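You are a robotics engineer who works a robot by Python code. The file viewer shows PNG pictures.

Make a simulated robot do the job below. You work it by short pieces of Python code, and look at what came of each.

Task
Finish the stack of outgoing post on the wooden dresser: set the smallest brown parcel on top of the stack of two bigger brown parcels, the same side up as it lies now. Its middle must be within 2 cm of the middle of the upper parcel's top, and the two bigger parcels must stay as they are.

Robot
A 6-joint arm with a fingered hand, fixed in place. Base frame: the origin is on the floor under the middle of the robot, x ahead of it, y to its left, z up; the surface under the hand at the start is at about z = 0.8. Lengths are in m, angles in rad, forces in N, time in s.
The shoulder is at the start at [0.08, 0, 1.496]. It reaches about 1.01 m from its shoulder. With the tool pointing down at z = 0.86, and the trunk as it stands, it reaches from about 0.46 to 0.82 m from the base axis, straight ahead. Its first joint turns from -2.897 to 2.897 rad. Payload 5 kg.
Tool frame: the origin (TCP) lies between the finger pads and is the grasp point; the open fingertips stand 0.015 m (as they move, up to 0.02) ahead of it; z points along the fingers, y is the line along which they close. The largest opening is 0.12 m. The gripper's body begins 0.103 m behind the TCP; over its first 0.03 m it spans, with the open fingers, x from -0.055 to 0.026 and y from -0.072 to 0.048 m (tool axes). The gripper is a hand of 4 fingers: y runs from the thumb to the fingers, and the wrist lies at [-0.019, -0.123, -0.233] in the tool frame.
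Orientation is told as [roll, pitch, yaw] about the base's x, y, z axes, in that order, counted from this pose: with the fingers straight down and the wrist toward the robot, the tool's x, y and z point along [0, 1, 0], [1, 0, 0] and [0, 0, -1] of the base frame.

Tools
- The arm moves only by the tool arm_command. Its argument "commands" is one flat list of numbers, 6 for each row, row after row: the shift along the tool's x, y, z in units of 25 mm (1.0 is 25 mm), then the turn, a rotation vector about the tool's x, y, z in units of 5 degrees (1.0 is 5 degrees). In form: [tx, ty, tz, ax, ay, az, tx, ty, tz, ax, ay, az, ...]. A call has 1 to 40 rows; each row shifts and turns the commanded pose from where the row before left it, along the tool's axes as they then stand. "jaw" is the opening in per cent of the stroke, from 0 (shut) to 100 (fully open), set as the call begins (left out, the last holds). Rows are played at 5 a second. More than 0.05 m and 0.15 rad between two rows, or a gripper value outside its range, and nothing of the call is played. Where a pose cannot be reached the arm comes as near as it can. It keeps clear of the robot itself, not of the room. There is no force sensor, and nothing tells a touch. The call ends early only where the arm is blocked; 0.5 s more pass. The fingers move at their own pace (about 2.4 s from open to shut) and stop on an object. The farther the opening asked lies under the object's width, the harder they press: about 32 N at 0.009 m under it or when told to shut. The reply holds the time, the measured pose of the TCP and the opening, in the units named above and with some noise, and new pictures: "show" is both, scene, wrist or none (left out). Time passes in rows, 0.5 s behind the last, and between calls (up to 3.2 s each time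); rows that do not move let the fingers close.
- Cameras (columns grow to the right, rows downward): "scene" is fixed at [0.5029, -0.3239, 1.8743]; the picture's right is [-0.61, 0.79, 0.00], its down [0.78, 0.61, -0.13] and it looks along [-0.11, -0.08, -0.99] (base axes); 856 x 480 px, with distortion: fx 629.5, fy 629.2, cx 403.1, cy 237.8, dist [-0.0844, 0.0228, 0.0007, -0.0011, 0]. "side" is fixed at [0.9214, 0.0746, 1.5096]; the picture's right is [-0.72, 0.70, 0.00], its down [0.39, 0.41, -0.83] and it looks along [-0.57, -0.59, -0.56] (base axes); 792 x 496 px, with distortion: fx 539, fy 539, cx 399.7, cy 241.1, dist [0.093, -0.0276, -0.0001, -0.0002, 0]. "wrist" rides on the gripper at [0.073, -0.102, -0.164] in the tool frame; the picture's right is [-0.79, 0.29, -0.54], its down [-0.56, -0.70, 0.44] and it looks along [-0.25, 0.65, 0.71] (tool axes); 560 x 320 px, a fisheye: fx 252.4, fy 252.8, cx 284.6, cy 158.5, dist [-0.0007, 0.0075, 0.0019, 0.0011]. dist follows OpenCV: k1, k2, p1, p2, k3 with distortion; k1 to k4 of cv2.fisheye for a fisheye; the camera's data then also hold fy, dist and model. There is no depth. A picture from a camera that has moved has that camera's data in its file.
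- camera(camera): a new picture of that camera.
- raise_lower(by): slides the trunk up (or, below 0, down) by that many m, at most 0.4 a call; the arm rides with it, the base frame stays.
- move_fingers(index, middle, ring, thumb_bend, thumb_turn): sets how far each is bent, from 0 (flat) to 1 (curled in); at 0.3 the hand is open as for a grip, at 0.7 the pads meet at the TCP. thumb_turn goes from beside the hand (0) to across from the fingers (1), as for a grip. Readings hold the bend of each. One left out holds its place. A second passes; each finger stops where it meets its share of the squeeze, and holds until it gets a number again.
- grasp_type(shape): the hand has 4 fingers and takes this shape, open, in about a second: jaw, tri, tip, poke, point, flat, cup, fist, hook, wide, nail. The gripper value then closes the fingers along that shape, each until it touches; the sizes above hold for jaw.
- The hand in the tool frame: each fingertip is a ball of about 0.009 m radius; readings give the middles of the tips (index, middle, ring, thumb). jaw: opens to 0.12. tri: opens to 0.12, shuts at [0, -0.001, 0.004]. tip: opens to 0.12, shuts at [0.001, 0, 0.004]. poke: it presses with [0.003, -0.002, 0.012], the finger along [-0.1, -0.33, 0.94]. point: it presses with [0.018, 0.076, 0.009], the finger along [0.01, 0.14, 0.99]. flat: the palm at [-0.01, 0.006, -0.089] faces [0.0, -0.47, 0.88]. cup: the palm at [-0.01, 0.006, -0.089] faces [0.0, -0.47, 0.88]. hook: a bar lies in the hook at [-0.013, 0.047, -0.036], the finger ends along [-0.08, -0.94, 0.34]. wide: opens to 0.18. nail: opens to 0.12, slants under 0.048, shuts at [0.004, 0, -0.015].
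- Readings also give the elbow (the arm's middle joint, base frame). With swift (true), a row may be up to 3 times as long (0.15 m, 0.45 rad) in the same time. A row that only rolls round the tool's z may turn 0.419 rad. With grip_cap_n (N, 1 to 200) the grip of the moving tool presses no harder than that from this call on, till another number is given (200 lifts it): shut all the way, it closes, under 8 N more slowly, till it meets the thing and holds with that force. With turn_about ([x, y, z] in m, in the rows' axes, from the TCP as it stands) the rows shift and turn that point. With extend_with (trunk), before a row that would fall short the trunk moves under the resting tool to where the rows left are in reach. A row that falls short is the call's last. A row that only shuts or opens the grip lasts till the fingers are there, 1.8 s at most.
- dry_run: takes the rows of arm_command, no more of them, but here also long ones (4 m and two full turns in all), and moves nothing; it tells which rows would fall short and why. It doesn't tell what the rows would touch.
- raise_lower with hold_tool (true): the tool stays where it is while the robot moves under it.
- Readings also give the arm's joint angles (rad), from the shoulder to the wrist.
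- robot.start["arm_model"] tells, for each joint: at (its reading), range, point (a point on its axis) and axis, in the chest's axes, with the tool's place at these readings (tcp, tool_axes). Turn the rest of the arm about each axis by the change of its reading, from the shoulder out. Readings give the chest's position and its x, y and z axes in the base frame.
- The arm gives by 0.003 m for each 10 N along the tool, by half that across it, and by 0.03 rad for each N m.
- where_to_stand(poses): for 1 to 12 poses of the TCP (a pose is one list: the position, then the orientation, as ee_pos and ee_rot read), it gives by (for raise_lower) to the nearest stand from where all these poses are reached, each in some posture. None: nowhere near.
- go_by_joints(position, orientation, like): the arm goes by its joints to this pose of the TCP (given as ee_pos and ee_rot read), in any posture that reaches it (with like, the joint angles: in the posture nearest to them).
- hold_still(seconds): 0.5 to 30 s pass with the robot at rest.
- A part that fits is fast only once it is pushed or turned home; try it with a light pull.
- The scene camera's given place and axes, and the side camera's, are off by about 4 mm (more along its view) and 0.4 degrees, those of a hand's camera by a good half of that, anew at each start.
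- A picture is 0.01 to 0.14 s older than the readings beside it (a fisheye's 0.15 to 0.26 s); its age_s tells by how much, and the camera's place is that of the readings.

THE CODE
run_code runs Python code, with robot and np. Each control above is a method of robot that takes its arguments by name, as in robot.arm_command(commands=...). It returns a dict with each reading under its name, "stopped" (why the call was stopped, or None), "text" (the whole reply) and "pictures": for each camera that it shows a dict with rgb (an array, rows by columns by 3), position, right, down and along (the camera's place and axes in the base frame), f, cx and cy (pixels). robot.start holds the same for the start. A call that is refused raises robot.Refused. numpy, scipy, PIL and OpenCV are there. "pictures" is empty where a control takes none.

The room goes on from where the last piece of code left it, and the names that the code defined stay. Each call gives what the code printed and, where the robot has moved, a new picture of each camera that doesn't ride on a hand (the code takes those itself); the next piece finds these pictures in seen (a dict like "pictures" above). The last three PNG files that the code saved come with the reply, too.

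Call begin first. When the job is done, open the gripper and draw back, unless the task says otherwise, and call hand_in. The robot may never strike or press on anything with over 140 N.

Request:
begin()

```text
The code runs in /workdir/runs/start0.
t: 0.0
ee_pos: [0.3755, -0.607, 1.2359]
ee_rot: [0.001, 0.0, 0.001]
gripper_width: 0.1195
shape: jaw
bend: [0.3, 0.3, 0.3, 0.3, 0.97]
fingertips: [[0.0081, 0.0685, 0.0041], [-0.0137, 0.0692, 0.0053], [-0.0358, 0.0688, -0.0002], [-0.0003, -0.0692, 0.002]]
joint angles: [1.3, 0.962, 0.0, 1.255, 0.668, -1.932, -0.965]
elbow: [0.175, -0.3434, 1.2964]
trunk travel left (down, up): [-0.775, 0.065]
chest position: [-0.0002, 0.0005, 1.4969]
chest axes: [[1.0, 0.0, -0.0001], [0.0, 1.0, 0.0002], [0.0001, -0.0002, 1.0]]
at 0 s; pictures: scene, side
```

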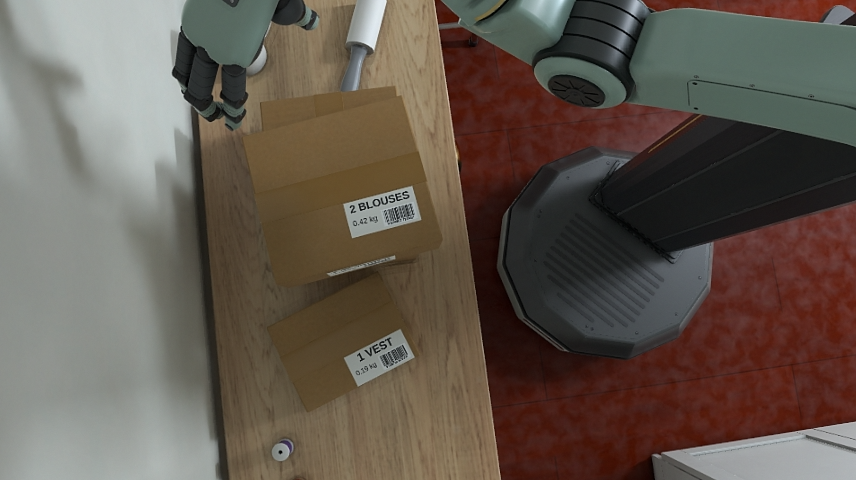

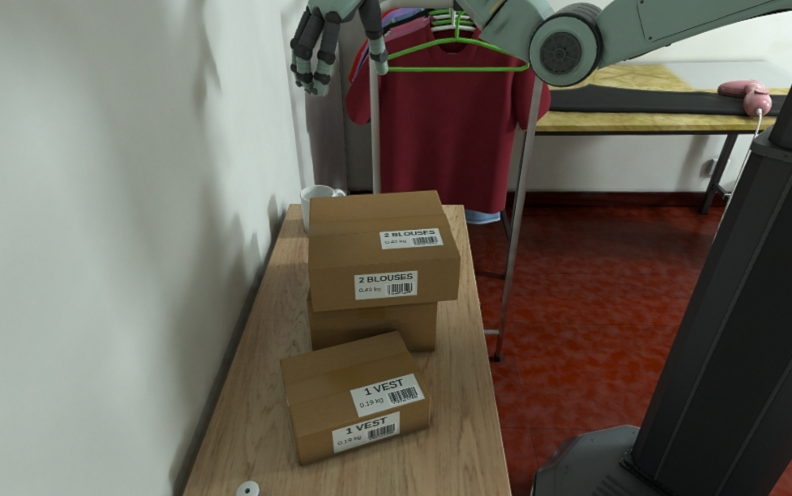

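```python
import numpy as np, cv2
from PIL import Image
print(robot.start.keys())
for k,v in robot.start.items():
    if k not in('pictures',): print(k, v)
for n,p in robot.start['pictures'].items():
    print(n,{k:(v if k!='rgb' else v.shape) for k,v in p.items()})
S0=robot.start['pictures']
def crop(p,box,s,name):
    im=Image.fromarray(p['rgb']).crop(box)
    im=im.resize((im.width*s,im.height*s),Image.BICUBIC); im.save(name)
crop(S0['scene'],(230,70,470,430),4,'a.png')
crop(S0['side'],(260,170,480,480),4,'b.png')
r=robot.camera(camera='wrist')
print(r['text'])
W0=r['pictures']['wrist']
Image.fromarray(W0['rgb']).resize((1120,640),Image.BICUBIC).save('c.png')
```

```text
dict_keys(['stopped', 'text', 't', 'ee_pos', 'ee_rot', 'gripper_width', 'shape', 'bend', 'fingertips', 'joint angles', 'elbow', 'trunk travel left (down, up)', 'chest position', 'chest axes', 'pictures', 'arm_model'])
stopped None
text t: 0.0
ee_pos: [0.3755, -0.607, 1.2359]
ee_rot: [0.001, 0.0, 0.001]
gripper_width: 0.1195
shape: jaw
bend: [0.3, 0.3, 0.3, 0.3, 0.97]
fingertips: [[0.0081, 0.0685, 0.0041], [-0.0137, 0.0692, 0.0053], [-0.0358, 0.0688, -0.0002], [-0.0003, -0.0692, 0.002]]
joint angles: [1.3, 0.962, 0.0, 1.255, 0.668, -1.932, -0.965]
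elbow: [0.175, -0.3434, 1.2964]
trunk travel left (down, up): [-0.775, 0.065]
chest position: [-0.0002, 0.0005, 1.4969]
chest axes: [[1.0, 0.0, -0.0001], [0.0, 1.0, 0.0002], [0.0001, -0.0002, 1.0]]
t 0.0
ee_pos [0.3755, -0.607, 1.2359]
ee_rot [0.001, 0.0, 0.001]
gripper_width 0.1195
shape jaw
bend [0.3, 0.3, 0.3, 0.3, 0.97]
fingertips [[0.0081, 0.0685, 0.0041], [-0.0137, 0.0692, 0.0053], [-0.0358, 0.0688, -0.0002], [-0.0003, -0.0692, 0.002]]
joint angles [1.3, 0.962, 0.0, 1.255, 0.668, -1.932, -0.965]
elbow [0.175, -0.3434, 1.2964]
trunk travel left (down, up) [-0.775, 0.065]
chest position [-0.0002, 0.0005, 1.4969]
chest axes [[1.0, 0.0, -0.0001], [0.0, 1.0, 0.0002], [0.0001, -0.0002, 1.0]]
arm_model {'at': [1.30062, 0.96185, 0.0, 1.25542, 0.66846, -1.93138, -0.96517], 'range': [[-2.86234, 2.86234], [-1.15192, 2.16421], [0.0, 0.0], [0.03491, 2.56563], [-2.86234, 2.86234], [-2.00713, 2.00713], [-3.00197, 3.00197]], 'point': [[0.0799, 0.0004, 0.1051], [0.0799, 0.0004, 0.0001], [0.1067, -0.0962, -0.0698], [0.175, -0.3429, -0.2009], [0.2044, -0.449, -0.1663], [0.2536, -0.6267, -0.027], [0.2957, -0.6267, -0.0829]], 'axis': [[0.0001, -0.0002, -1.0], [-0.9637, -0.2669, 0.0], [0.0, 0.0, 0.0], [-0.9637, -0.2669, 0.0], [0.213, -0.7691, 0.6026], [-0.6566, -0.5694, -0.4946], [0.6018, -0.0002, -0.7986]], 'slides': [False, False, False, False, False, False, False], 'tcp': [0.3765, -0.6074, -0.26], 'tool_axes': [[0.0001, 1.0, -0.0003], [1.0, -0.0001, 0.0], [0.0, -0.0003, -1.0]]}
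scene {'position': array([ 0.5029, -0.3239,  1.8743]), 'right': array([-0.6118,  0.791 ,  0.    ]), 'down': array([ 0.7839,  0.6063, -0.1339]), 'along': array([-0.1059, -0.0819, -0.991 ]), 'f': 629.5, 'cx': 403.1, 'cy': 237.8, 'fy': 629.2, 'dist': array([-0.0844,  0.0228,  0.0007, -0.0011,  0.    ]), 'model': 'radial', 'age_s': 0.111, 'rgb': (480, 856, 3)}
wrist {'position': array([ 0.2738, -0.5346,  1.4006]), 'right': array([ 0.2887, -0.7899,  0.5411]), 'down': array([-0.7012, -0.5592, -0.4422]), 'along': array([ 0.6518, -0.2518, -0.7153]), 'f': 252.4, 'cx': 284.6, 'cy': 158.5, 'fy': 252.8, 'dist': array([-0.0007,  0.0075,  0.0019,  0.0011]), 'model': 'fisheye', 'age_s': 0.192, 'rgb': (320, 560, 3)}
side {'position': array([0.9214, 0.0746, 1.5096]), 'right': array([-0.7183,  0.6957,  0.    ]), 'down': array([ 0.393 ,  0.4057, -0.8252]), 'along': array([-0.5741, -0.5928, -0.5648]), 'f': 539.0, 'cx': 399.7, 'cy': 241.1, 'fy': 539.0, 'dist': array([ 0.093 , -0.0276, -0.0001, -0.0002,  0.    ]), 'model': 'radial', 'age_s': 0.086, 'rgb': (496, 792, 3)}
taken
at 0 s; pictures: a.png, b.png, c.png
```

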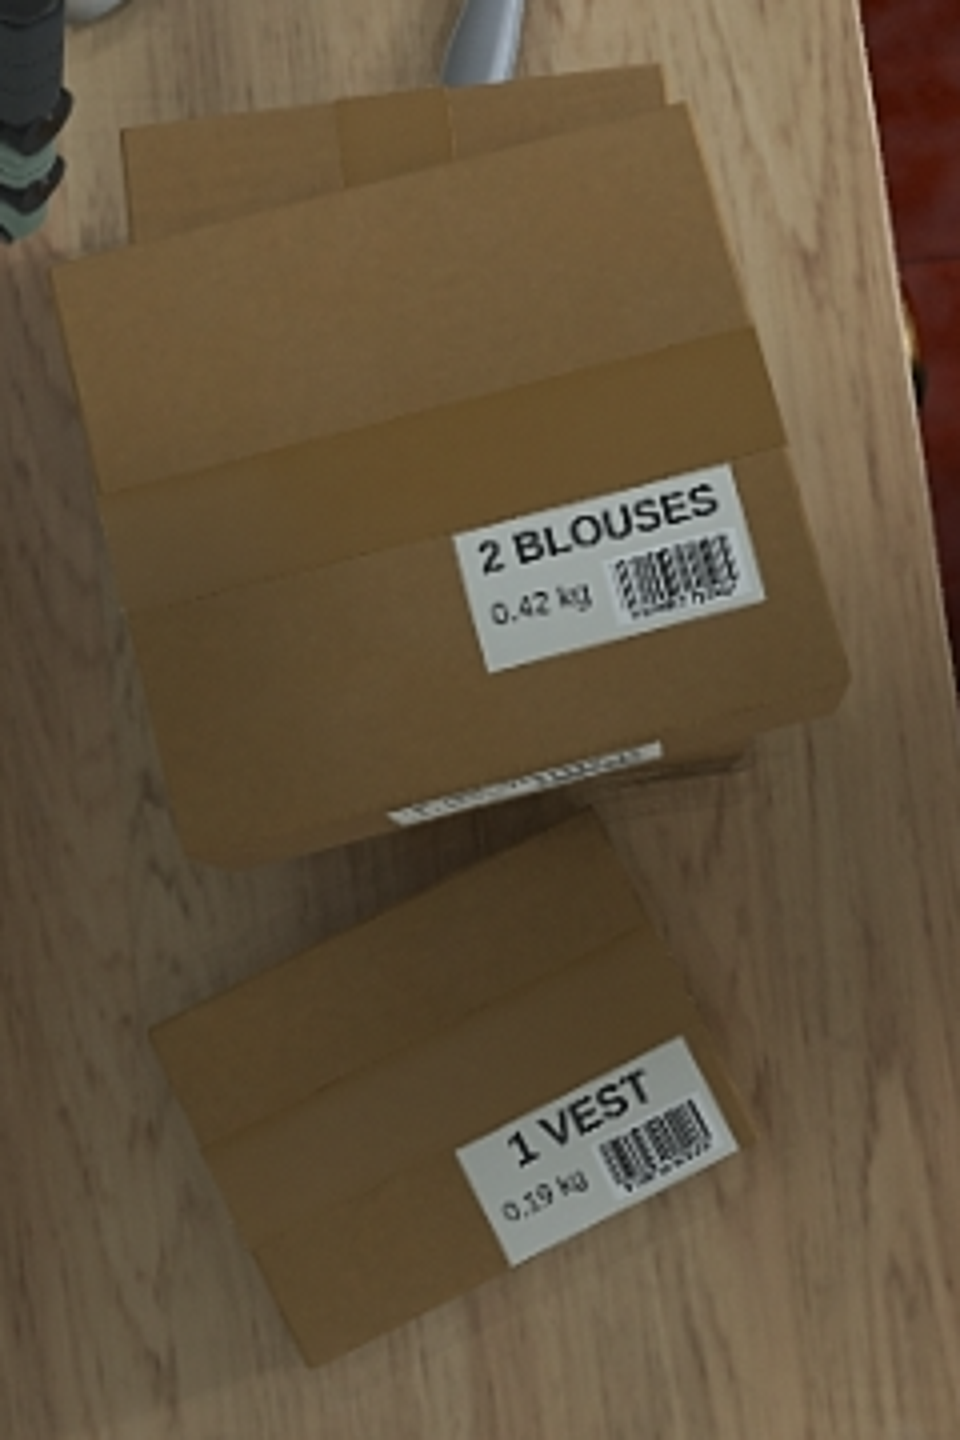

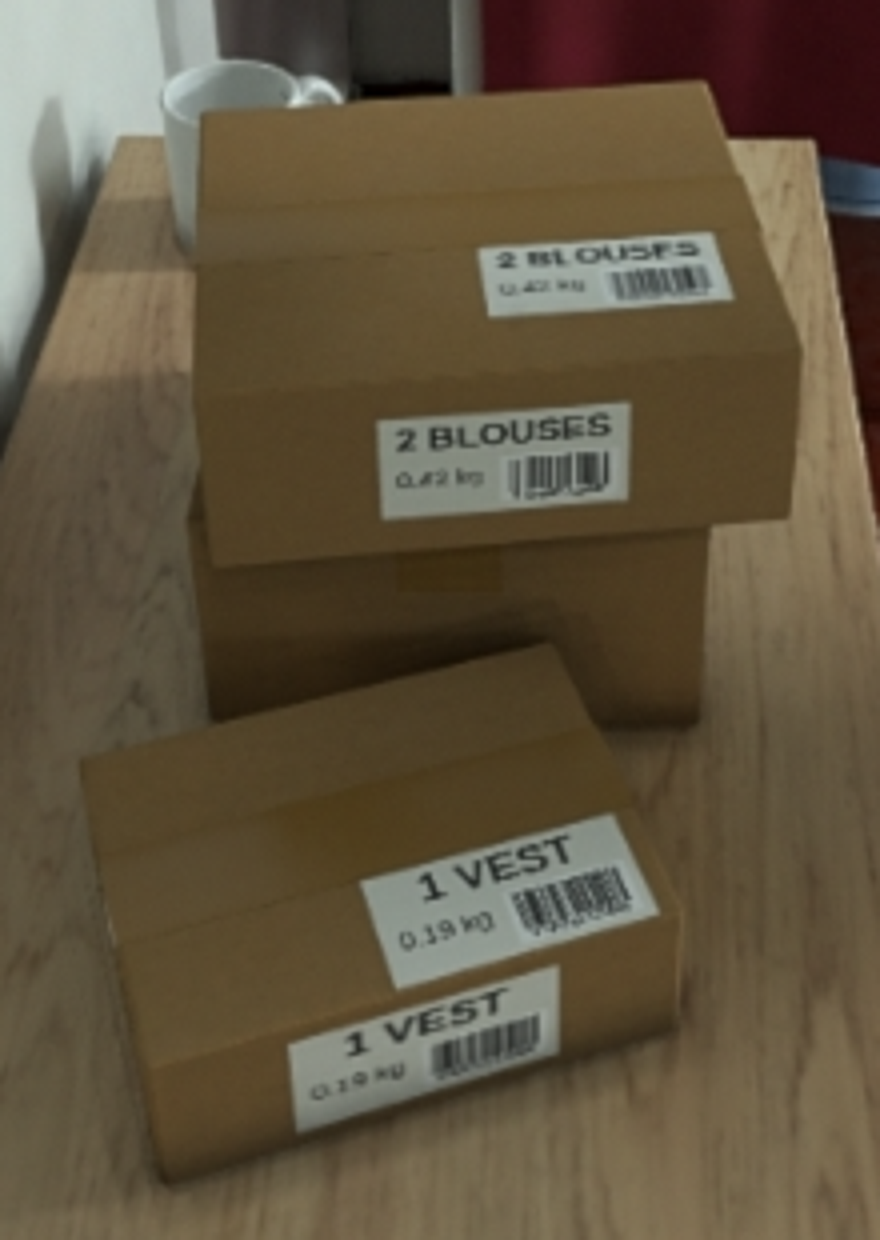

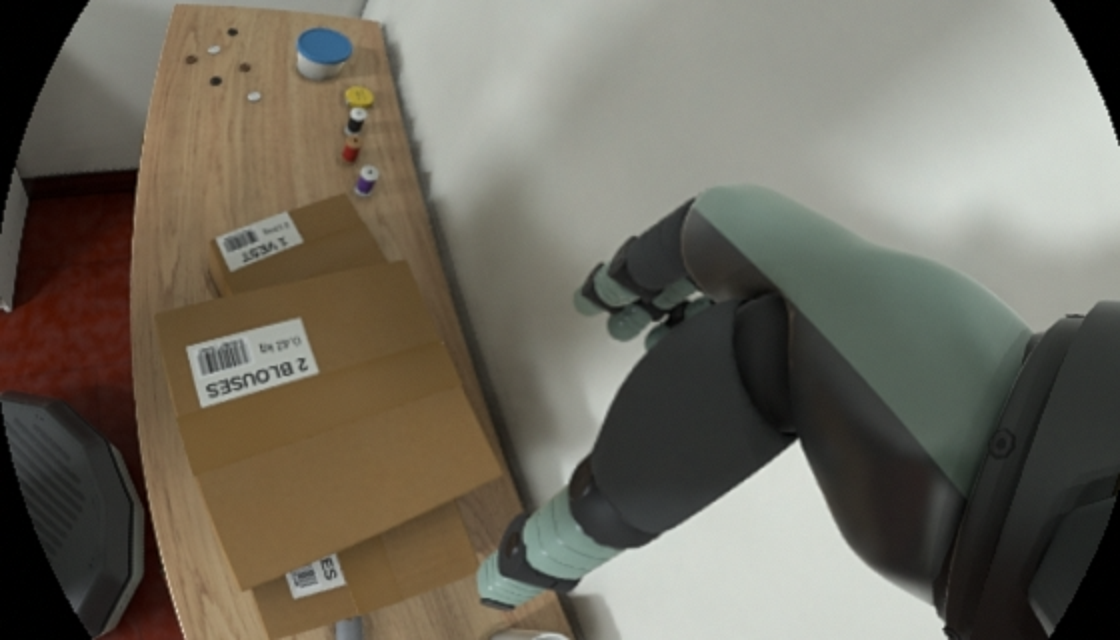

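```python
def ray(p,uv):
    K=np.array([[p['f'],0,p['cx']],[0,p.get('fy',p['f']),p['cy']],[0,0,1]])
    pt=np.array(uv,float).reshape(1,1,2)
    if p['model']=='fisheye': n=cv2.fisheye.undistortPoints(pt,K,np.array(p['dist']))[0,0]
    else: n=cv2.undistortPoints(pt,K,np.array(p['dist']))[0,0]
    d=n[0]*p['right']+n[1]*p['down']+p['along']
    return np.array(p['position']),d/np.linalg.norm(d)
def proj(p,X):
    X=np.atleast_2d(X)-p['position']
    c=np.stack([X@p['right'],X@p['down'],X@p['along']],1)
    K=np.array([[p['f'],0,p['cx']],[0,p.get('fy',p['f']),p['cy']],[0,0,1]])
    if p['model']=='fisheye': return cv2.fisheye.projectPoints(c.reshape(-1,1,3),np.zeros(3),np.zeros(3),K,np.array(p['dist']))[0][:,0]
    return cv2.projectPoints(c,np.zeros(3),np.zeros(3),K,np.array(p['dist']))[0][:,0]
def tri(rays):
    A=np.zeros((3,3));b=np.zeros(3)
    for o,d in rays:
        M=np.eye(3)-np.outer(d,d);A+=M;b+=M@o
    X=np.linalg.solve(A,b)
    return X,[np.linalg.norm(np.cross(X-o,d)) for o,d in rays]
def onz(p,uv,z):
    o,d=ray(p,uv);return o+d*(z-o[2])/d[2]
def un(xy,off,s): return (off[0]+(xy[0]+.5)/s-.5, off[1]+(xy[1]+.5)/s-.5)
np.set_printoptions(precision=4,suppress=True)
sc=dict(A=(52,268),B=(685,100),C=(850,668),D=(187,857),E=(149,1031),F=(590,808),G=(757,1143),H=(312,1368),l1=(454,536),l2=(729,462),l3=(765,599),l4=(489,673),m1=(456,1151),m2=(683,1036),m3=(738,1150),m4=(511,1267))
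sd=dict(A=(201,113),B=(708,80),C=(802,346),D=(196,398),E=(80,762),F=(553,643),G=(681,908),H=(155,1068),l1=(477,248),l2=(713,232),l3=(734,299),l4=(489,317),m1=(360,882),m2=(613,813),m3=(660,915),m4=(395,990))
P={}
for k in sc:
    P[k],e=tri([ray(S0['scene'],un(sc[k],(230,70),4)),ray(S0['side'],un(sd[k],(260,170),4))])
    print(k,P[k],np.round(e,4))
for a,b in ['AB','BC','CD','DA','EF','FG','GH','HE']:
    v=P[b]-P[a];print(a,b,np.linalg.norm(v),np.degrees(np.arctan2(v[1],v[0])))
print(np.mean([P[k] for k in 'ABCD'],0),np.mean([P[k] for k in 'EFGH'],0))
# bottom points
for k,xy in (('H',(168,1186)),('G',(678,1030)),('D',(212,568)),('C',(789,517))):
    o,d=ray(S0['side'],un(xy,(260,170),4))
    t=((P[k]-o)[:2]@d[:2])/(d[:2]@d[:2]);print(k,'bottom',o+t*d)
```

```text
A [ 0.4355 -0.6653  1.0112] [0.0003 0.0003]
B [ 0.248  -0.5228  1.0133] [0.0017 0.0017]
C [ 0.3759 -0.353   1.011 ] [0.0006 0.0006]
D [ 0.5667 -0.4931  1.0101] [0.0015 0.0015]
E [ 0.6402 -0.4891  0.8716] [0.0011 0.0011]
F [ 0.4633 -0.4049  0.8744] [0.0015 0.0015]
G [ 0.5269 -0.2721  0.8776] [0.0016 0.0016]
H [ 0.7009 -0.355   0.8724] [0.0031 0.0031]
l1 [ 0.4237 -0.4899  1.0143] [0.0005 0.0005]
l2 [ 0.3442 -0.43    1.0142] [0.0009 0.0009]
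l3 [ 0.3749 -0.3905  1.0143] [0.001 0.001]
l4 [ 0.4537 -0.4503  1.0139] [0.0008 0.0008]
m1 [ 0.6017 -0.3636  0.8755] [0.0013 0.0013]
m2 [ 0.5121 -0.3208  0.8767] [0.0011 0.0011]
m3 [ 0.5336 -0.2762  0.8759] [0.0017 0.0017]
m4 [ 0.6234 -0.3186  0.8758] [0.0016 0.0016]
A B 0.23550237078763966 142.7821461688316
B C 0.2125615693571689 53.01179656210409
C D 0.236648695106891 -36.27314724343962
D A 0.2164520806769304 -127.28920569981685
E F 0.19591144404481423 154.55987933521098
F G 0.1473158174320714 64.42168293755776
G H 0.1928123252885936 -25.47590836837636
H E 0.14718890362996312 -114.35253931938682
[ 0.4065 -0.5085  1.0114] [ 0.5828 -0.3803  0.874 ]
H bottom [ 0.6998 -0.3544  0.8058]
G bottom [ 0.5253 -0.2702  0.809 ]
D bottom [ 0.5667 -0.4931  0.9241]
C bottom [ 0.3755 -0.3525  0.9233]
at 0 s; pictures: none, as the robot has not moved
```

```python
zt=0.803
for n,xy in (('lowBL',(212,722)),('lowBR',(698,725))):
    print(n,onz(S0['side'],un(xy,(260,170),4),zt))
print('lowTL',onz(S0['side'],un((190,520),(260,170),4),0.923))
for n,xy in (('low far L',(121,129)),('low far R',(659,65)),('low near R',(752,752))):
    print(n,onz(S0['scene'],un(xy,(230,70),4),0.923))
print('spool',tri([ray(S0['scene'],(280,452)),ray(S0['side'],(248,489))]))
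for uv in ((435,0),(470,235),(500,479),(192,110),(208,270),(228,479)):
    print('edge',uv,onz(S0['scene'],uv,zt))
print('dresser far corners')
for uv in ((289,205),(463,205),(183,495),(511,495)):
    print(uv,onz(S0['side'],uv,zt))
for n,xy in (('spool1',(364,192)),('spool2',(350,160)),('spool3',(354,132)),('yellow',(359,98)),('tub',(320,70)),('button',(254,97))):
    print(n,onz(W0,un(xy,(0,0),2),zt))
r=robot.grasp_type(shape='wide');print(r['text'])
```

```text
lowBL [ 0.5542 -0.5278  0.803 ]
lowBR [ 0.4002 -0.3754  0.803 ]
lowTL [ 0.5549 -0.5244  0.923 ]
low far L [ 0.368  -0.7149  0.923 ]
low far R [ 0.2173 -0.5622  0.923 ]
low near R [ 0.4118 -0.3665  0.923 ]
spool (array([ 0.7822, -0.3514,  0.8502]), [np.float64(0.0025748694724339986), np.float64(0.002574869472434239)])
edge (435, 0) [ 0.0041 -0.6355  0.803 ]
edge (470, 235) [ 0.3141 -0.3244  0.803 ]
edge (500, 479) [ 0.6088 -0.039   0.803 ]
edge (192, 110) [ 0.4366 -0.8521  0.803 ]
edge (208, 270) [ 0.6376 -0.6434  0.803 ]
edge (228, 479) [ 0.8857 -0.3949  0.803 ]
dresser far corners
(289, 205) [ 0.2929 -0.9818  0.803 ]
(463, 205) [-0.0278 -0.6718  0.803 ]
(183, 495) [ 0.8359 -0.4344  0.803 ]
(511, 495) [ 0.5192 -0.1235  0.803 ]
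spool1 [ 0.7839 -0.3577  0.803 ]
spool2 [ 0.8213 -0.3011  0.803 ]
spool3 [ 0.8784 -0.2661  0.803 ]
yellow [ 0.9567 -0.2168  0.803 ]
tub [ 0.9601 -0.1161  0.803 ]
button [ 0.8122 -0.0889  0.803 ]
t: 0.9
ee_pos: [0.3755, -0.6069, 1.2359]
ee_rot: [0.001, 0.0, 0.001]
gripper_width: 0.1788
shape: wide
bend: [0.14, 0.17, 0.14, 0.0, 1.0]
fingertips: [[0.008, 0.0982, -0.018], [-0.0137, 0.0954, -0.017], [-0.036, 0.0981, -0.0209], [0.0006, -0.1003, -0.0188]]
joint angles: [1.3, 0.962, 0.0, 1.255, 0.668, -1.932, -0.965]
elbow: [0.175, -0.3434, 1.2964]
trunk travel left (down, up): [-0.775, 0.065]
chest position: [-0.0003, 0.0005, 1.4969]
chest axes: [[1.0, 0.0, 0.0], [0.0, 1.0, 0.0002], [0.0, -0.0002, 1.0]]
at 1 s; pictures: scene, side
```

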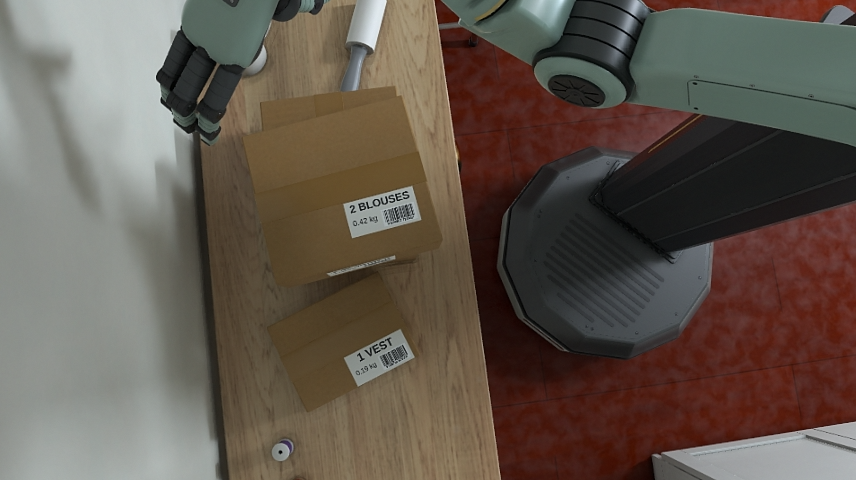

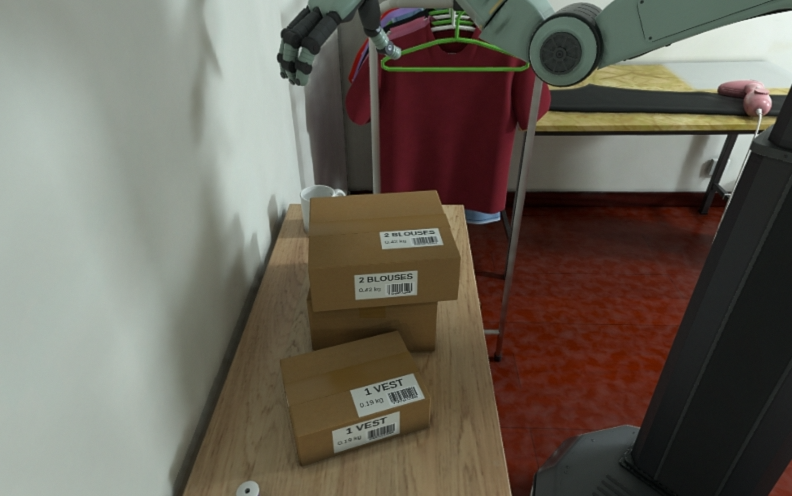

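```python
from scipy.spatial.transform import Rotation as Rot
from scipy.optimize import least_squares
R0=np.array([[0,1,0],[1,0,0],[0,0,-1]],float).T
def RofRPY(rpy): return Rot.from_euler('xyz',rpy).as_matrix()@R0
def RPYofR(R): return Rot.from_matrix(R@R0.T).as_euler('xyz')
def Ryl(yaw,lean=0):  # lean>0: wrist leans further to the thumb side
    return RofRPY([0,-np.radians(lean),np.radians(yaw)])
AM=robot.start['arm_model']
def fk(q,chest):
    T=np.eye(4);pts=[]
    for i in range(7):
        p=np.array(AM['point'][i]);a=np.array(AM['axis'][i],float)
        pts.append(T[:3,:3]@p+T[:3,3]+chest)
        if np.linalg.norm(a)<.5: continue
        Rr=Rot.from_rotvec(a/np.linalg.norm(a)*(q[i]-AM['at'][i])).as_matrix()
        M=np.eye(4);M[:3,:3]=Rr;M[:3,3]=p-Rr@p;T=T@M
    return T[:3,:3]@np.array(AM['tcp'])+T[:3,3]+chest,T[:3,:3]@np.array(AM['tool_axes']).T,np.array(pts)
idx=[0,1,3,4,5,6];rg=np.array(AM['range'])
def ik(p,R,cz,q0):
    def f(x):
        q=np.zeros(7);q[idx]=x;a,b,_=fk(q,np.array([0,0,cz]))
        return np.r_[a-p,0.3*Rot.from_matrix(b@R.T).as_rotvec()]
    s=least_squares(f,np.clip(np.array(q0)[idx],rg[idx,0]+1e-3,rg[idx,1]-1e-3),bounds=(rg[idx,0],rg[idx,1]))
    q=np.zeros(7);q[idx]=s.x;return q,np.linalg.norm(s.fun)
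q0=r['joint angles']
print(Ryl(-115.6,10))
cs=np.array([0.5828,-0.3803,0.874]);ct=np.array([0.4065,-0.5085,1.0114])
n=np.array([np.cos(np.radians(64.5)),np.sin(np.radians(64.5)),0])
tests=dict(hook=(cs+[0,0,-.01]+n*0.0,Ryl(-115.6,8)),hook2=(cs+[0,0,-.01]+n*0.07,Ryl(-115.6,8)),grasp=(cs+n*.06+[0,0,-.05],Ryl(-115.6)),up=(cs+n*.06+[0,0,.2],Ryl(-115.6)),place=(ct+[0,0,.02],Ryl(-127)),above=(ct+[0,0,.15],Ryl(-127)))
for cz in (1.497,1.4,1.35,1.3,1.25):
    print('chest',cz)
    for k,(p,R) in tests.items():
        q,e=ik(p,R,cz,q0);print(' ',k,q.round(2),round(e,4),'elbow',fk(q,np.array([0,0,cz]))[2][3].round(3))
print(robot.where_to_stand(poses=[list(p)+list(RPYofR(R)) for p,R in tests.values()])['text'])
```

```text
[[ 0.9018 -0.4255 -0.075 ]
 [-0.4321 -0.8881 -0.1566]
 [ 0.      0.1736 -0.9848]]
chest 1.497
  hook [ 0.4   0.66  0.    0.67 -0.79 -1.43  1.78] 0.0 elbow [ 0.337 -0.108  1.198]
  hook2 [ 0.28  0.7   0.    0.59 -0.78 -1.48  1.88] 0.0 elbow [ 0.359 -0.081  1.21 ]
  grasp [ 0.35  0.73  0.    0.46 -0.67 -1.32  1.88] 0.0 elbow [ 0.362 -0.103  1.219]
  up [ 0.35  0.65  0.    1.36 -0.71 -1.97  1.36] 0.0 elbow [ 0.34  -0.095  1.197]
  place [ 0.8   0.5   0.    1.5  -0.66 -1.82  1.19] 0.0 elbow [ 0.239 -0.165  1.158]
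  above [ 0.8   0.63  0.    1.65 -0.73 -2.01  0.99] 0.0138 elbow [ 0.268 -0.195  1.191]
chest 1.4
  hook [ 0.4   0.59  0.    1.09 -0.79 -1.67  1.53] 0.0 elbow [ 0.317 -0.1    1.082]
  hook2 [ 0.28  0.61  0.    1.04 -0.79 -1.74  1.63] 0.0 elbow [ 0.334 -0.074  1.088]
  grasp [ 0.35  0.59  0.    1.01 -0.64 -1.65  1.63] 0.0 elbow [ 0.324 -0.089  1.085]
  up [ 0.35  0.73  0.    1.44 -0.78 -2.01  1.23] 0.0383 elbow [ 0.361 -0.103  1.122]
  place [ 0.8   0.6   0.    1.63 -0.71 -2.    1.03] 0.0 elbow [ 0.262 -0.189  1.086]
  above [ 0.79  0.73  0.    1.7  -0.82 -2.01  0.86] 0.0563 elbow [ 0.291 -0.214  1.123]
chest 1.35
  hook [ 0.4   0.59  0.    1.22 -0.81 -1.77  1.43] 0.0 elbow [ 0.319 -0.101  1.034]
  hook2 [ 0.28  0.61  0.    1.18 -0.81 -1.84  1.52] 0.0 elbow [ 0.336 -0.074  1.04 ]
  grasp [ 0.35  0.59  0.    1.16 -0.66 -1.77  1.54] 0.0 elbow [ 0.324 -0.089  1.034]
  up [ 0.35  0.78  0.    1.47 -0.83 -2.01  1.16] 0.06 elbow [ 0.374 -0.107  1.087]
  place [ 0.8   0.65  0.    1.67 -0.75 -2.01  0.96] 0.0218 elbow [ 0.272 -0.198  1.048]
  above [ 0.78  0.8   0.    1.7  -0.88 -2.01  0.79] 0.0749 elbow [ 0.306 -0.225  1.094]
chest 1.3
  hook [ 0.4   0.62  0.    1.32 -0.83 -1.86  1.34] 0.0 elbow [ 0.327 -0.104  0.991]
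  hook2 [ 0.28  0.64  0.    1.28 -0.84 -1.93  1.42] 0.0 elbow [ 0.343 -0.077  0.997]
  grasp [ 0.35  0.61  0.    1.27 -0.68 -1.87  1.45] 0.0 elbow [ 0.33  -0.091  0.989]
  up [ 0.34  0.83  0.    1.48 -0.89 -2.01  1.08] 0.0793 elbow [ 0.388 -0.11   1.055]
  place [ 0.8   0.7   0.    1.69 -0.79 -2.01  0.9 ] 0.044 elbow [ 0.283 -0.208  1.013]
  above [ 0.77  0.88  0.    1.68 -0.94 -2.01  0.72] 0.0909 elbow [ 0.323 -0.235  1.07 ]
chest 1.25
  hook [ 0.4   0.66  0.    1.4  -0.86 -1.94  1.24] 0.0 elbow [ 0.339 -0.109  0.953]
  hook2 [ 0.28  0.68  0.    1.36 -0.88 -2.01  1.33] 0.0001 elbow [ 0.355 -0.08   0.958]
  grasp [ 0.35  0.65  0.    1.36 -0.71 -1.97  1.37] 0.0 elbow [ 0.34  -0.095  0.949]
  up [ 0.34  0.9   0.    1.48 -0.95 -2.01  1.01] 0.096 elbow [ 0.404 -0.113  1.028]
  place [ 0.79  0.76  0.    1.7  -0.84 -2.01  0.83] 0.064 elbow [ 0.297 -0.218  0.981]
  above [ 0.76  0.97  0.    1.65 -1.01 -2.01  0.65] 0.104 elbow [ 0.34  -0.245  1.052]
by: None
at 1 s; pictures: scene, side
```

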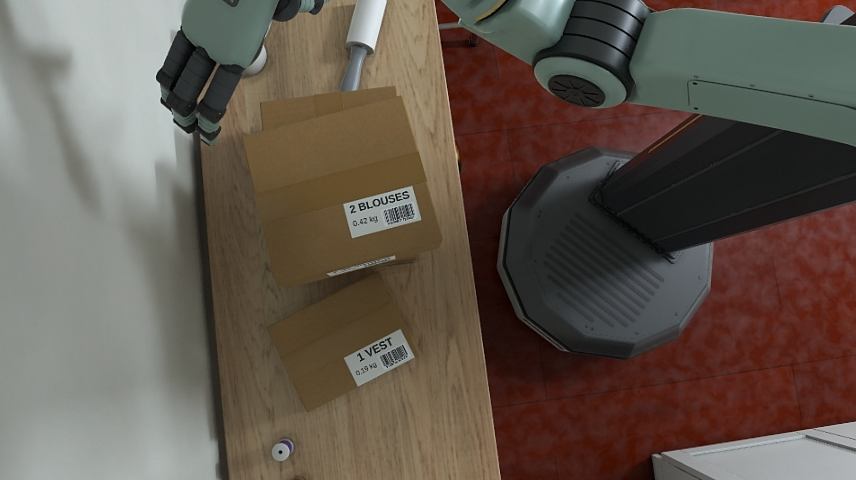

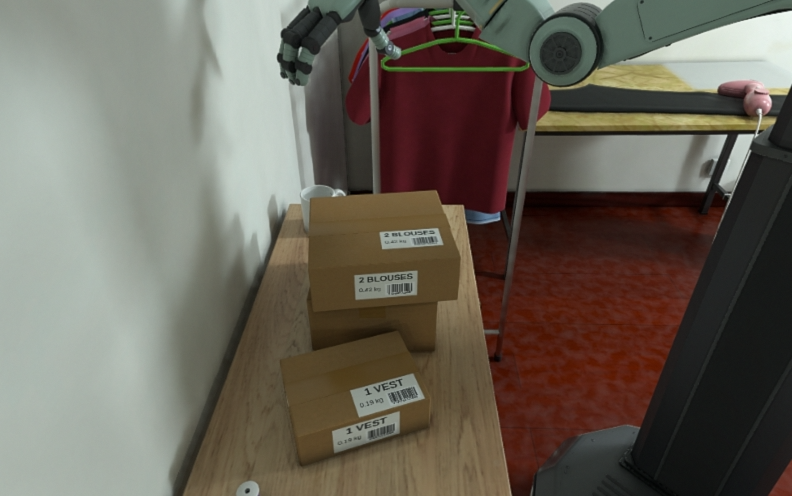

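```python
last=r
def pose(rr=None):
    rr=rr or last
    return np.array(rr['ee_pos']),RofRPY(rr['ee_rot'])
def rows_for(wps,p=None,R=None,step=0.02,ang=0.08):
    if p is None: p,R=pose()
    rows=[]
    for p1,R1 in wps:
        p1=np.array(p1,float)
        rv=Rot.from_matrix(R.T@R1).as_rotvec()
        N=max(1,int(np.ceil(max(np.linalg.norm(p1-p)/step,np.linalg.norm(rv)/ang))))
        dp=(p1-p)/N
        for i in range(N):
            rows.append(np.r_[R.T@dp/0.025,rv/N/np.radians(5)])
            p=p+dp;R=R@Rot.from_rotvec(rv/N).as_matrix()
    return np.array(rows)
def flat(rows): return [float(x) for x in np.ravel(rows)]
def brief(rr):
    print('stopped',rr['stopped'],'| t',rr['t'],'pos',rr['ee_pos'],'rot',np.degrees(rr['ee_rot']).round(1),'w',rr['gripper_width'],'bend',rr['bend'],'q',rr['joint angles'],'chest',rr['chest position'][2])
def go(wps,step=0.02,ang=0.08,**kw):
    global last
    rows=rows_for(wps,step=step,ang=ang)
    for i in range(0,len(rows),40):
        last=robot.arm_command(commands=flat(rows[i:i+40]),**kw)
        brief(last)
        if last['stopped']: print(last['text']);break
    return last
def tips(rr=None):
    rr=rr or last;p,R=pose(rr);return np.array(rr['fingertips'])@R.T+p
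def chk(wps,cz,step=0.04,ang=0.2):
    p,R=pose();q=last['joint angles']
    for row in rows_for(wps,step=step,ang=ang):
        p=p+R@row[:3]*.025;R=R@Rot.from_rotvec(row[3:]*np.radians(5)).as_matrix()
        q,e=ik(p,R,cz,q);pts=fk(q,np.array([0,0,cz]))[2]
        print(p.round(3),np.degrees(RPYofR(R)).round(0),q.round(2),round(e,4),'el',pts[3].round(2),'wr',pts[5].round(2))
wps=[([0.45,-0.55,1.14],Ryl(-15)),([0.56,-0.42,1.09],Ryl(-60)),([0.60,-0.36,1.05],Ryl(-115.6))]
chk(wps,1.497)
print(robot.dry_run(commands=flat(rows_for(wps)))['text'])
```

```text
[ 0.394 -0.593  1.212] [ 0.  0. -4.] [ 1.27  0.89  0.    1.33  0.63 -1.89 -0.9 ] 0.0 el [ 0.18 -0.32  1.27] wr [ 0.27 -0.6   1.44]
[ 0.413 -0.578  1.188] [ 0.  0. -7.] [ 1.23  0.82  0.    1.4   0.59 -1.84 -0.83] 0.0 el [ 0.19 -0.3   1.25] wr [ 0.29 -0.58  1.42]
[ 0.431 -0.564  1.164] [  0.   0. -11.] [ 1.19  0.75  0.    1.45  0.54 -1.78 -0.76] 0.0 el [ 0.2  -0.28  1.23] wr [ 0.31 -0.56  1.4 ]
[ 0.45 -0.55  1.14] [  0.   0. -15.] [ 1.14  0.7   0.    1.49  0.49 -1.72 -0.69] 0.0 el [ 0.2  -0.26  1.21] wr [ 0.33 -0.54  1.37]
[ 0.472 -0.524  1.13 ] [  0.   0. -24.] [ 1.07  0.62  0.    1.6   0.37 -1.67 -0.5 ] 0.0 el [ 0.21 -0.23  1.19] wr [ 0.35 -0.49  1.36]
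[ 0.494 -0.498  1.12 ] [  0.   0. -33.] [ 0.98  0.56  0.    1.68  0.24 -1.63 -0.31] 0.0 el [ 0.22 -0.21  1.17] wr [ 0.38 -0.45  1.35]
[ 0.516 -0.472  1.11 ] [  0.   0. -42.] [ 0.88  0.51  0.    1.73  0.09 -1.6  -0.12] 0.0 el [ 0.23 -0.18  1.16] wr [ 0.41 -0.4   1.34]
[ 0.538 -0.446  1.1  ] [  0.   0. -51.] [ 0.78  0.48  0.    1.75 -0.06 -1.59  0.09] 0.0 el [ 0.24 -0.16  1.15] wr [ 0.45 -0.36  1.33]
[ 0.56 -0.42  1.09] [  0.   0. -60.] [ 0.68  0.47  0.    1.74 -0.22 -1.59  0.29] 0.0 el [ 0.25 -0.14  1.15] wr [ 0.48 -0.32  1.32]
[ 0.568 -0.408  1.082] [  0.   0. -71.] [ 0.61  0.48  0.    1.7  -0.37 -1.63  0.51] 0.0 el [ 0.26 -0.13  1.15] wr [ 0.51 -0.3   1.31]
[ 0.576 -0.396  1.074] [  0.   0. -82.] [ 0.54  0.5   0.    1.63 -0.49 -1.68  0.72] 0.0 el [ 0.28 -0.12  1.16] wr [ 0.54 -0.28  1.31]
[ 0.584 -0.384  1.066] [  0.   0. -93.] [ 0.49  0.54  0.    1.54 -0.59 -1.74  0.94] 0.0 el [ 0.29 -0.11  1.17] wr [ 0.57 -0.26  1.3 ]
[ 0.592 -0.372  1.058] [   0.    0. -104.] [ 0.44  0.58  0.    1.43 -0.65 -1.82  1.15] 0.0 el [ 0.31 -0.11  1.18] wr [ 0.6  -0.25  1.29]
[ 0.6  -0.36  1.05] [   0.    0. -116.] [ 0.41  0.64  0.    1.3  -0.69 -1.89  1.37] 0.0 el [ 0.33 -0.11  1.19] wr [ 0.64 -0.24  1.28]
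every row is in reach
fingertips at the last pose, as now bent (base frame): [[0.566, -0.453, 1.068], [0.547, -0.442, 1.066], [0.526, -0.434, 1.07], [0.645, -0.271, 1.068]]
at 1 s; pictures: scene, side
```

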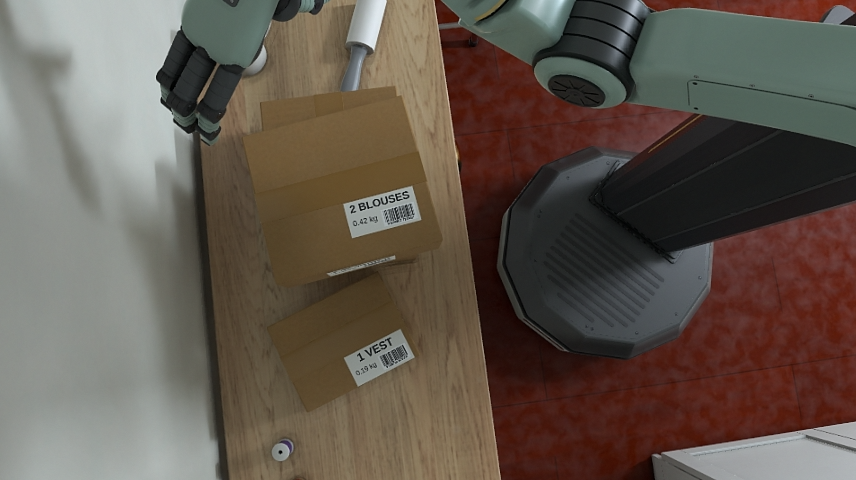

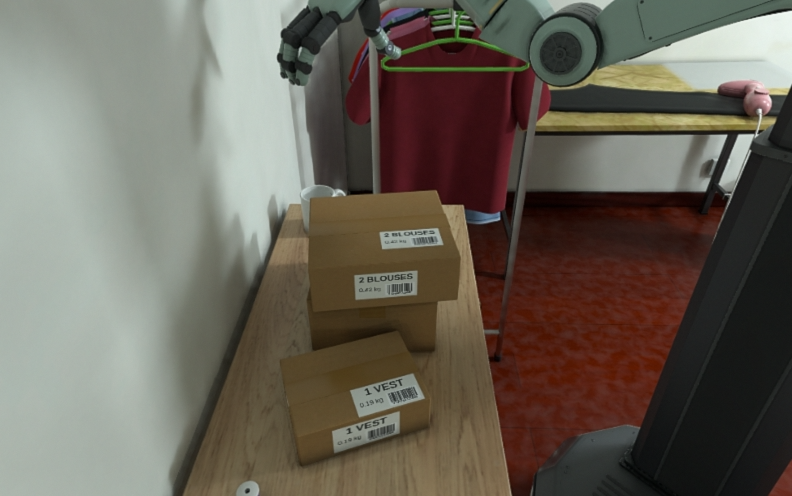

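```python
go(wps)
r=robot.camera(camera='wrist');W1=r['pictures']['wrist']
last=robot.grasp_type(shape='point');print(last['text']);print(tips())
r=robot.camera(camera='wrist');W2=r['pictures']['wrist']
Image.fromarray(W1['rgb']).resize((1120,640),Image.BICUBIC).save('a.png')
Image.fromarray(W2['rgb']).resize((1120,640),Image.BICUBIC).save('b.png')
```

```text
stopped None | t 7.4 pos [0.6004, -0.3611, 1.0479] rot [  -0.1    0.  -115.7] w 0.18 bend [0.14, 0.15, 0.12, 0.0, 1.0] q [0.41, 0.648, 0.0, 1.293, -0.686, -1.887, 1.368] chest 1.4969
t: 9.0
ee_pos: [0.6013, -0.3622, 1.0488]
ee_rot: [-0.001, 0.0, -2.019]
gripper_width: 0.0
shape: point
bend: [0.27, 0.97, 0.98, 0.99, 0.61]
fingertips: [[0.0177, 0.0775, -0.0007], [-0.0139, -0.0086, -0.0622], [-0.0331, -0.0124, -0.0706], [0.0227, 0.04, -0.0333]]
joint angles: [0.41, 0.649, 0.0, 1.292, -0.686, -1.888, 1.368]
elbow: [0.3348, -0.113, 1.1949]
trunk travel left (down, up): [-0.775, 0.065]
chest position: [-0.0002, 0.0009, 1.4969]
chest axes: [[1.0, 0.0, -0.0001], [0.0, 1.0, 0.0], [0.0001, 0.0, 1.0]]
[[ 0.5837 -0.4397  1.0495]
 [ 0.5926 -0.3485  1.111 ]
 [ 0.5769 -0.3367  1.1194]
 [ 0.6045 -0.4081  1.0821]]
at 9 s; pictures: scene, side, a.png, b.png
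```

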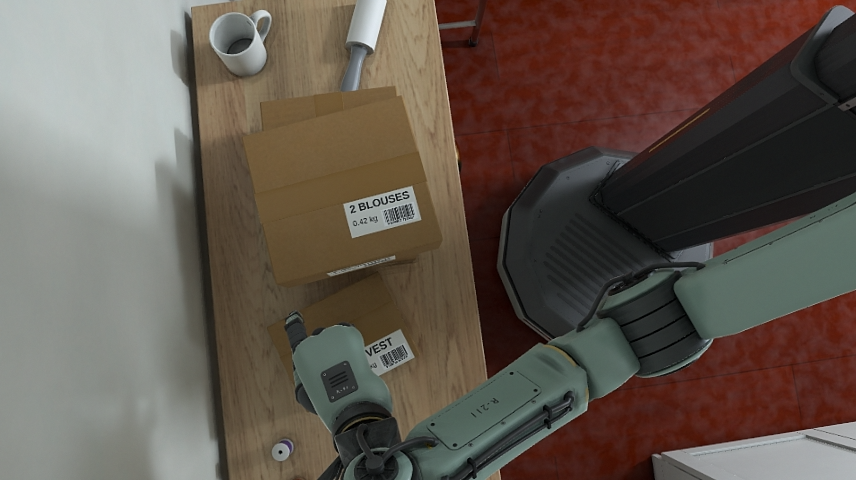

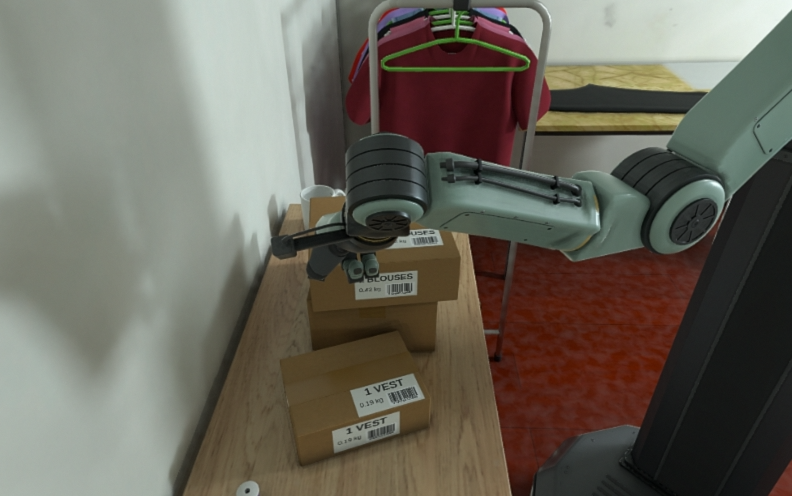

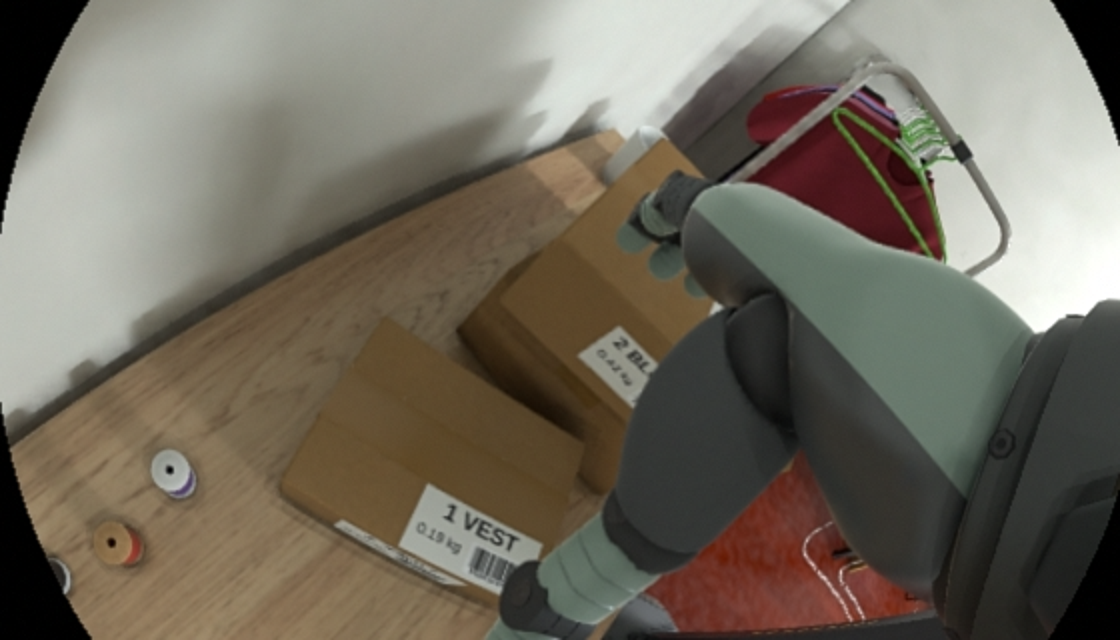

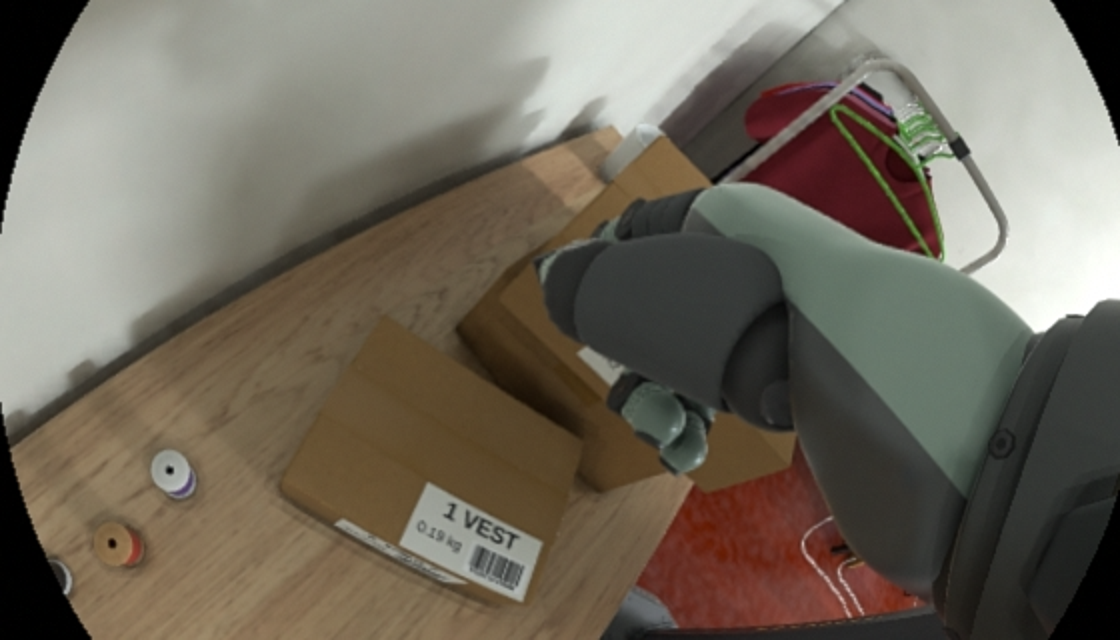

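```python
def overlay(p,polys,pts,name,s=3,box=None):
    h,w=p['rgb'].shape[:2];box=box or (0,0,w,h)
    im=cv2.resize(np.ascontiguousarray(p['rgb'][box[1]:box[3],box[0]:box[2]]),None,fx=s,fy=s,interpolation=cv2.INTER_CUBIC)
    f=lambda X:(proj(p,X)-box[:2]+.5)*s-.5
    for poly in polys:
        for X in poly:
            cv2.drawMarker(im,tuple(int(round(v)) for v in f(X)[0]),(0,255,255),cv2.MARKER_CROSS,10,1)
    for X in pts: cv2.circle(im,tuple(int(round(v)) for v in f(X)[0]),4,(255,0,0),1)
    Image.fromarray(im).save(name)
overlay(W2,[[P[k] for k in P]],tips(),'a.png',s=4,box=(120,50,420,320))
overlay(seen['scene'],[[P[k] for k in P]],tips(),'b.png',s=5,box=(240,230,450,430))
```

```text
at 9 s; pictures: a.png, b.png
```

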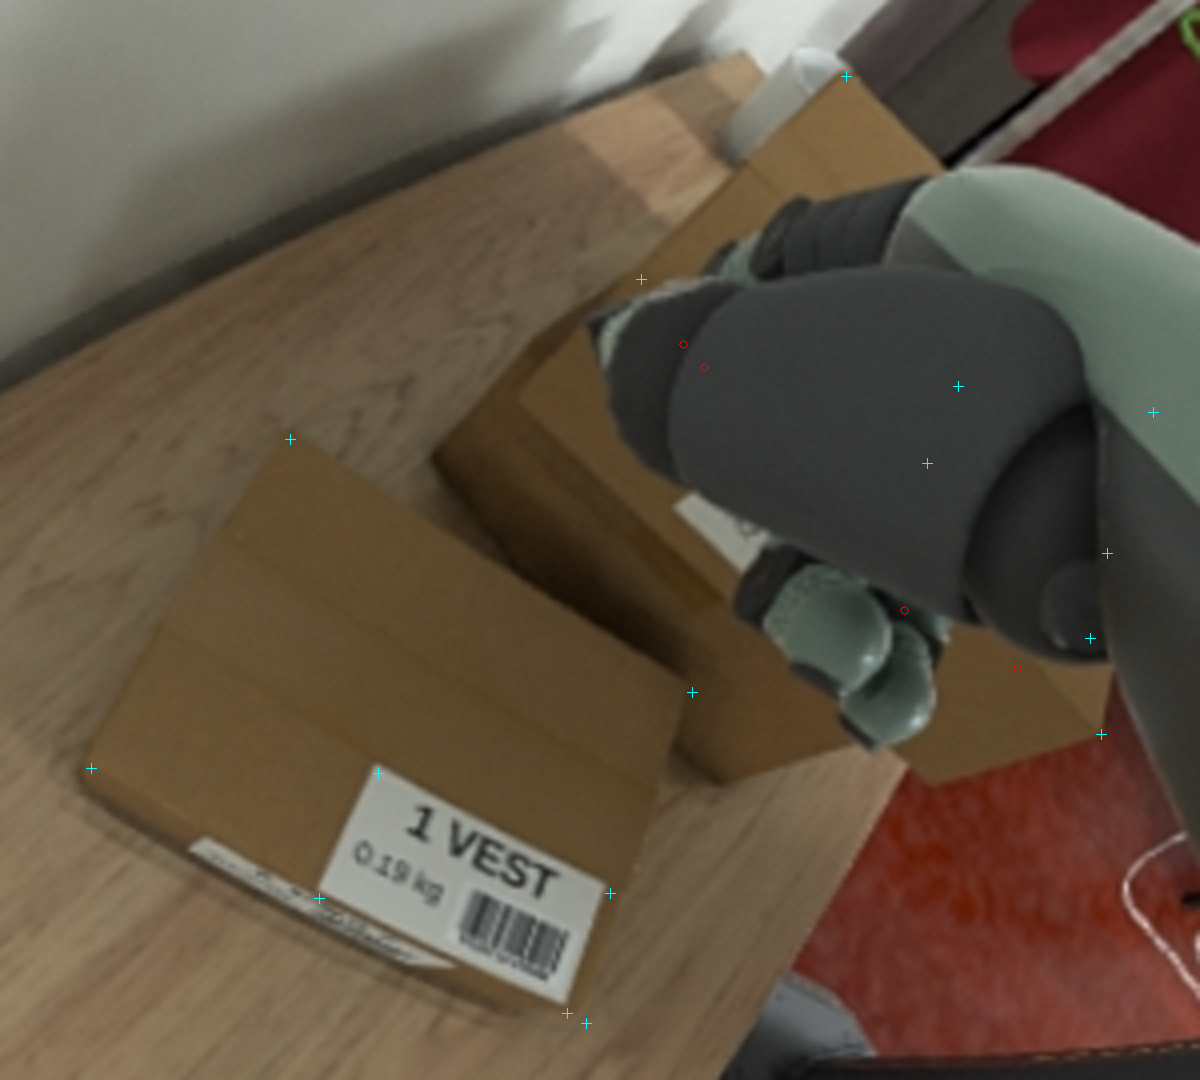

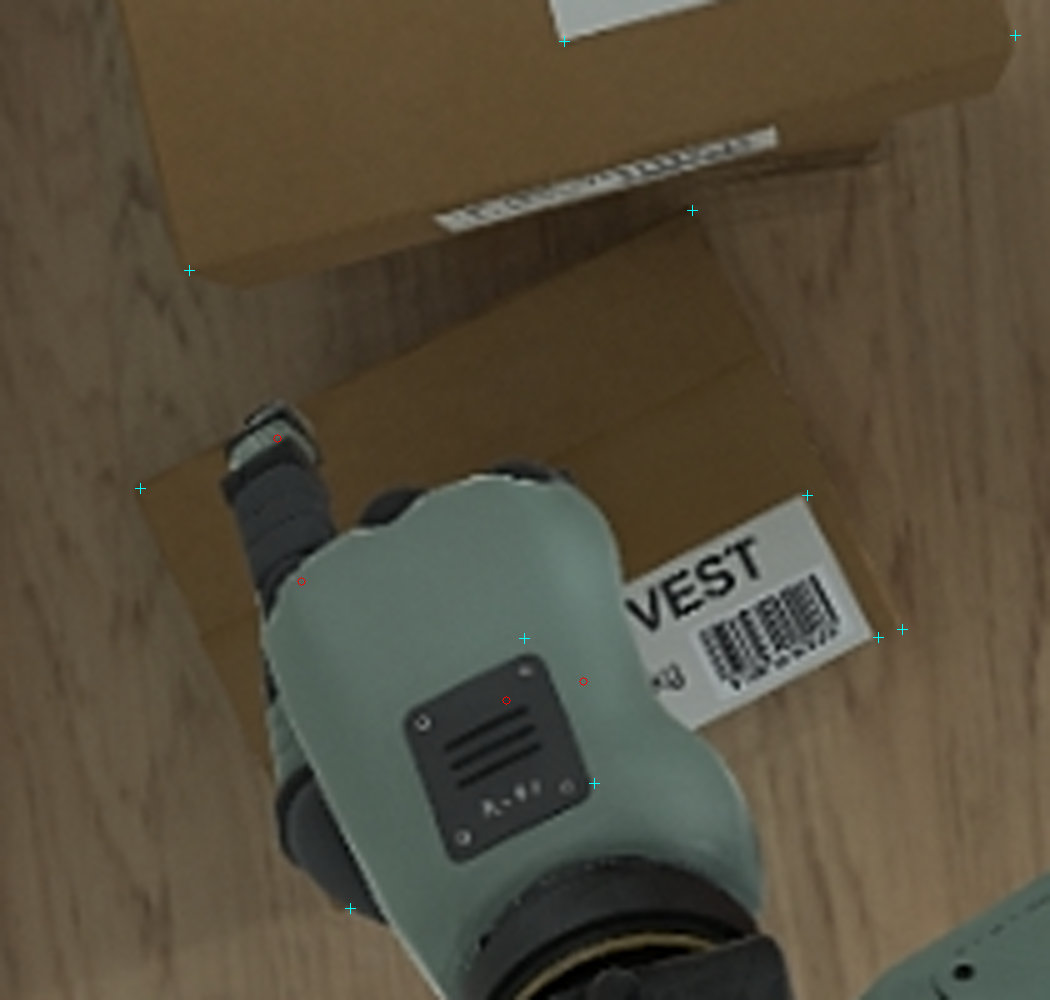

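```python
last=robot.move_fingers(thumb_bend=0.2,thumb_turn=0.1)
last=robot.hold_still(seconds=1.0);print(last['text']);print(tips())
W3=robot.camera(camera='wrist')['pictures']['wrist']
overlay(W3,[[P[k] for k in P]],tips(),'a.png',s=2)
```

```text
t: 11.3
ee_pos: [0.6013, -0.3624, 1.0488]
ee_rot: [-0.001, 0.0, -2.019]
gripper_width: 0.1597
shape: fingers
bend: [0.28, 1.0, 1.0, 0.27, 0.33]
fingertips: [[0.0175, 0.0749, 0.0003], [-0.0139, -0.008, -0.0683], [-0.0332, -0.0122, -0.0746], [0.1069, -0.0662, -0.0491]]
joint angles: [0.41, 0.649, 0.0, 1.293, -0.686, -1.888, 1.368]
elbow: [0.3348, -0.113, 1.1949]
trunk travel left (down, up): [-0.775, 0.065]
chest position: [-0.0002, 0.0007, 1.4969]
chest axes: [[1.0, 0.0, -0.0001], [0.0, 1.0, 0.0001], [0.0001, -0.0001, 1.0]]
[[ 0.5846 -0.4375  1.0485]
 [ 0.5923 -0.3492  1.1171]
 [ 0.5767 -0.3371  1.1234]
 [ 0.7264 -0.3491  1.0978]]
at 11 s; pictures: scene, side, a.png
```

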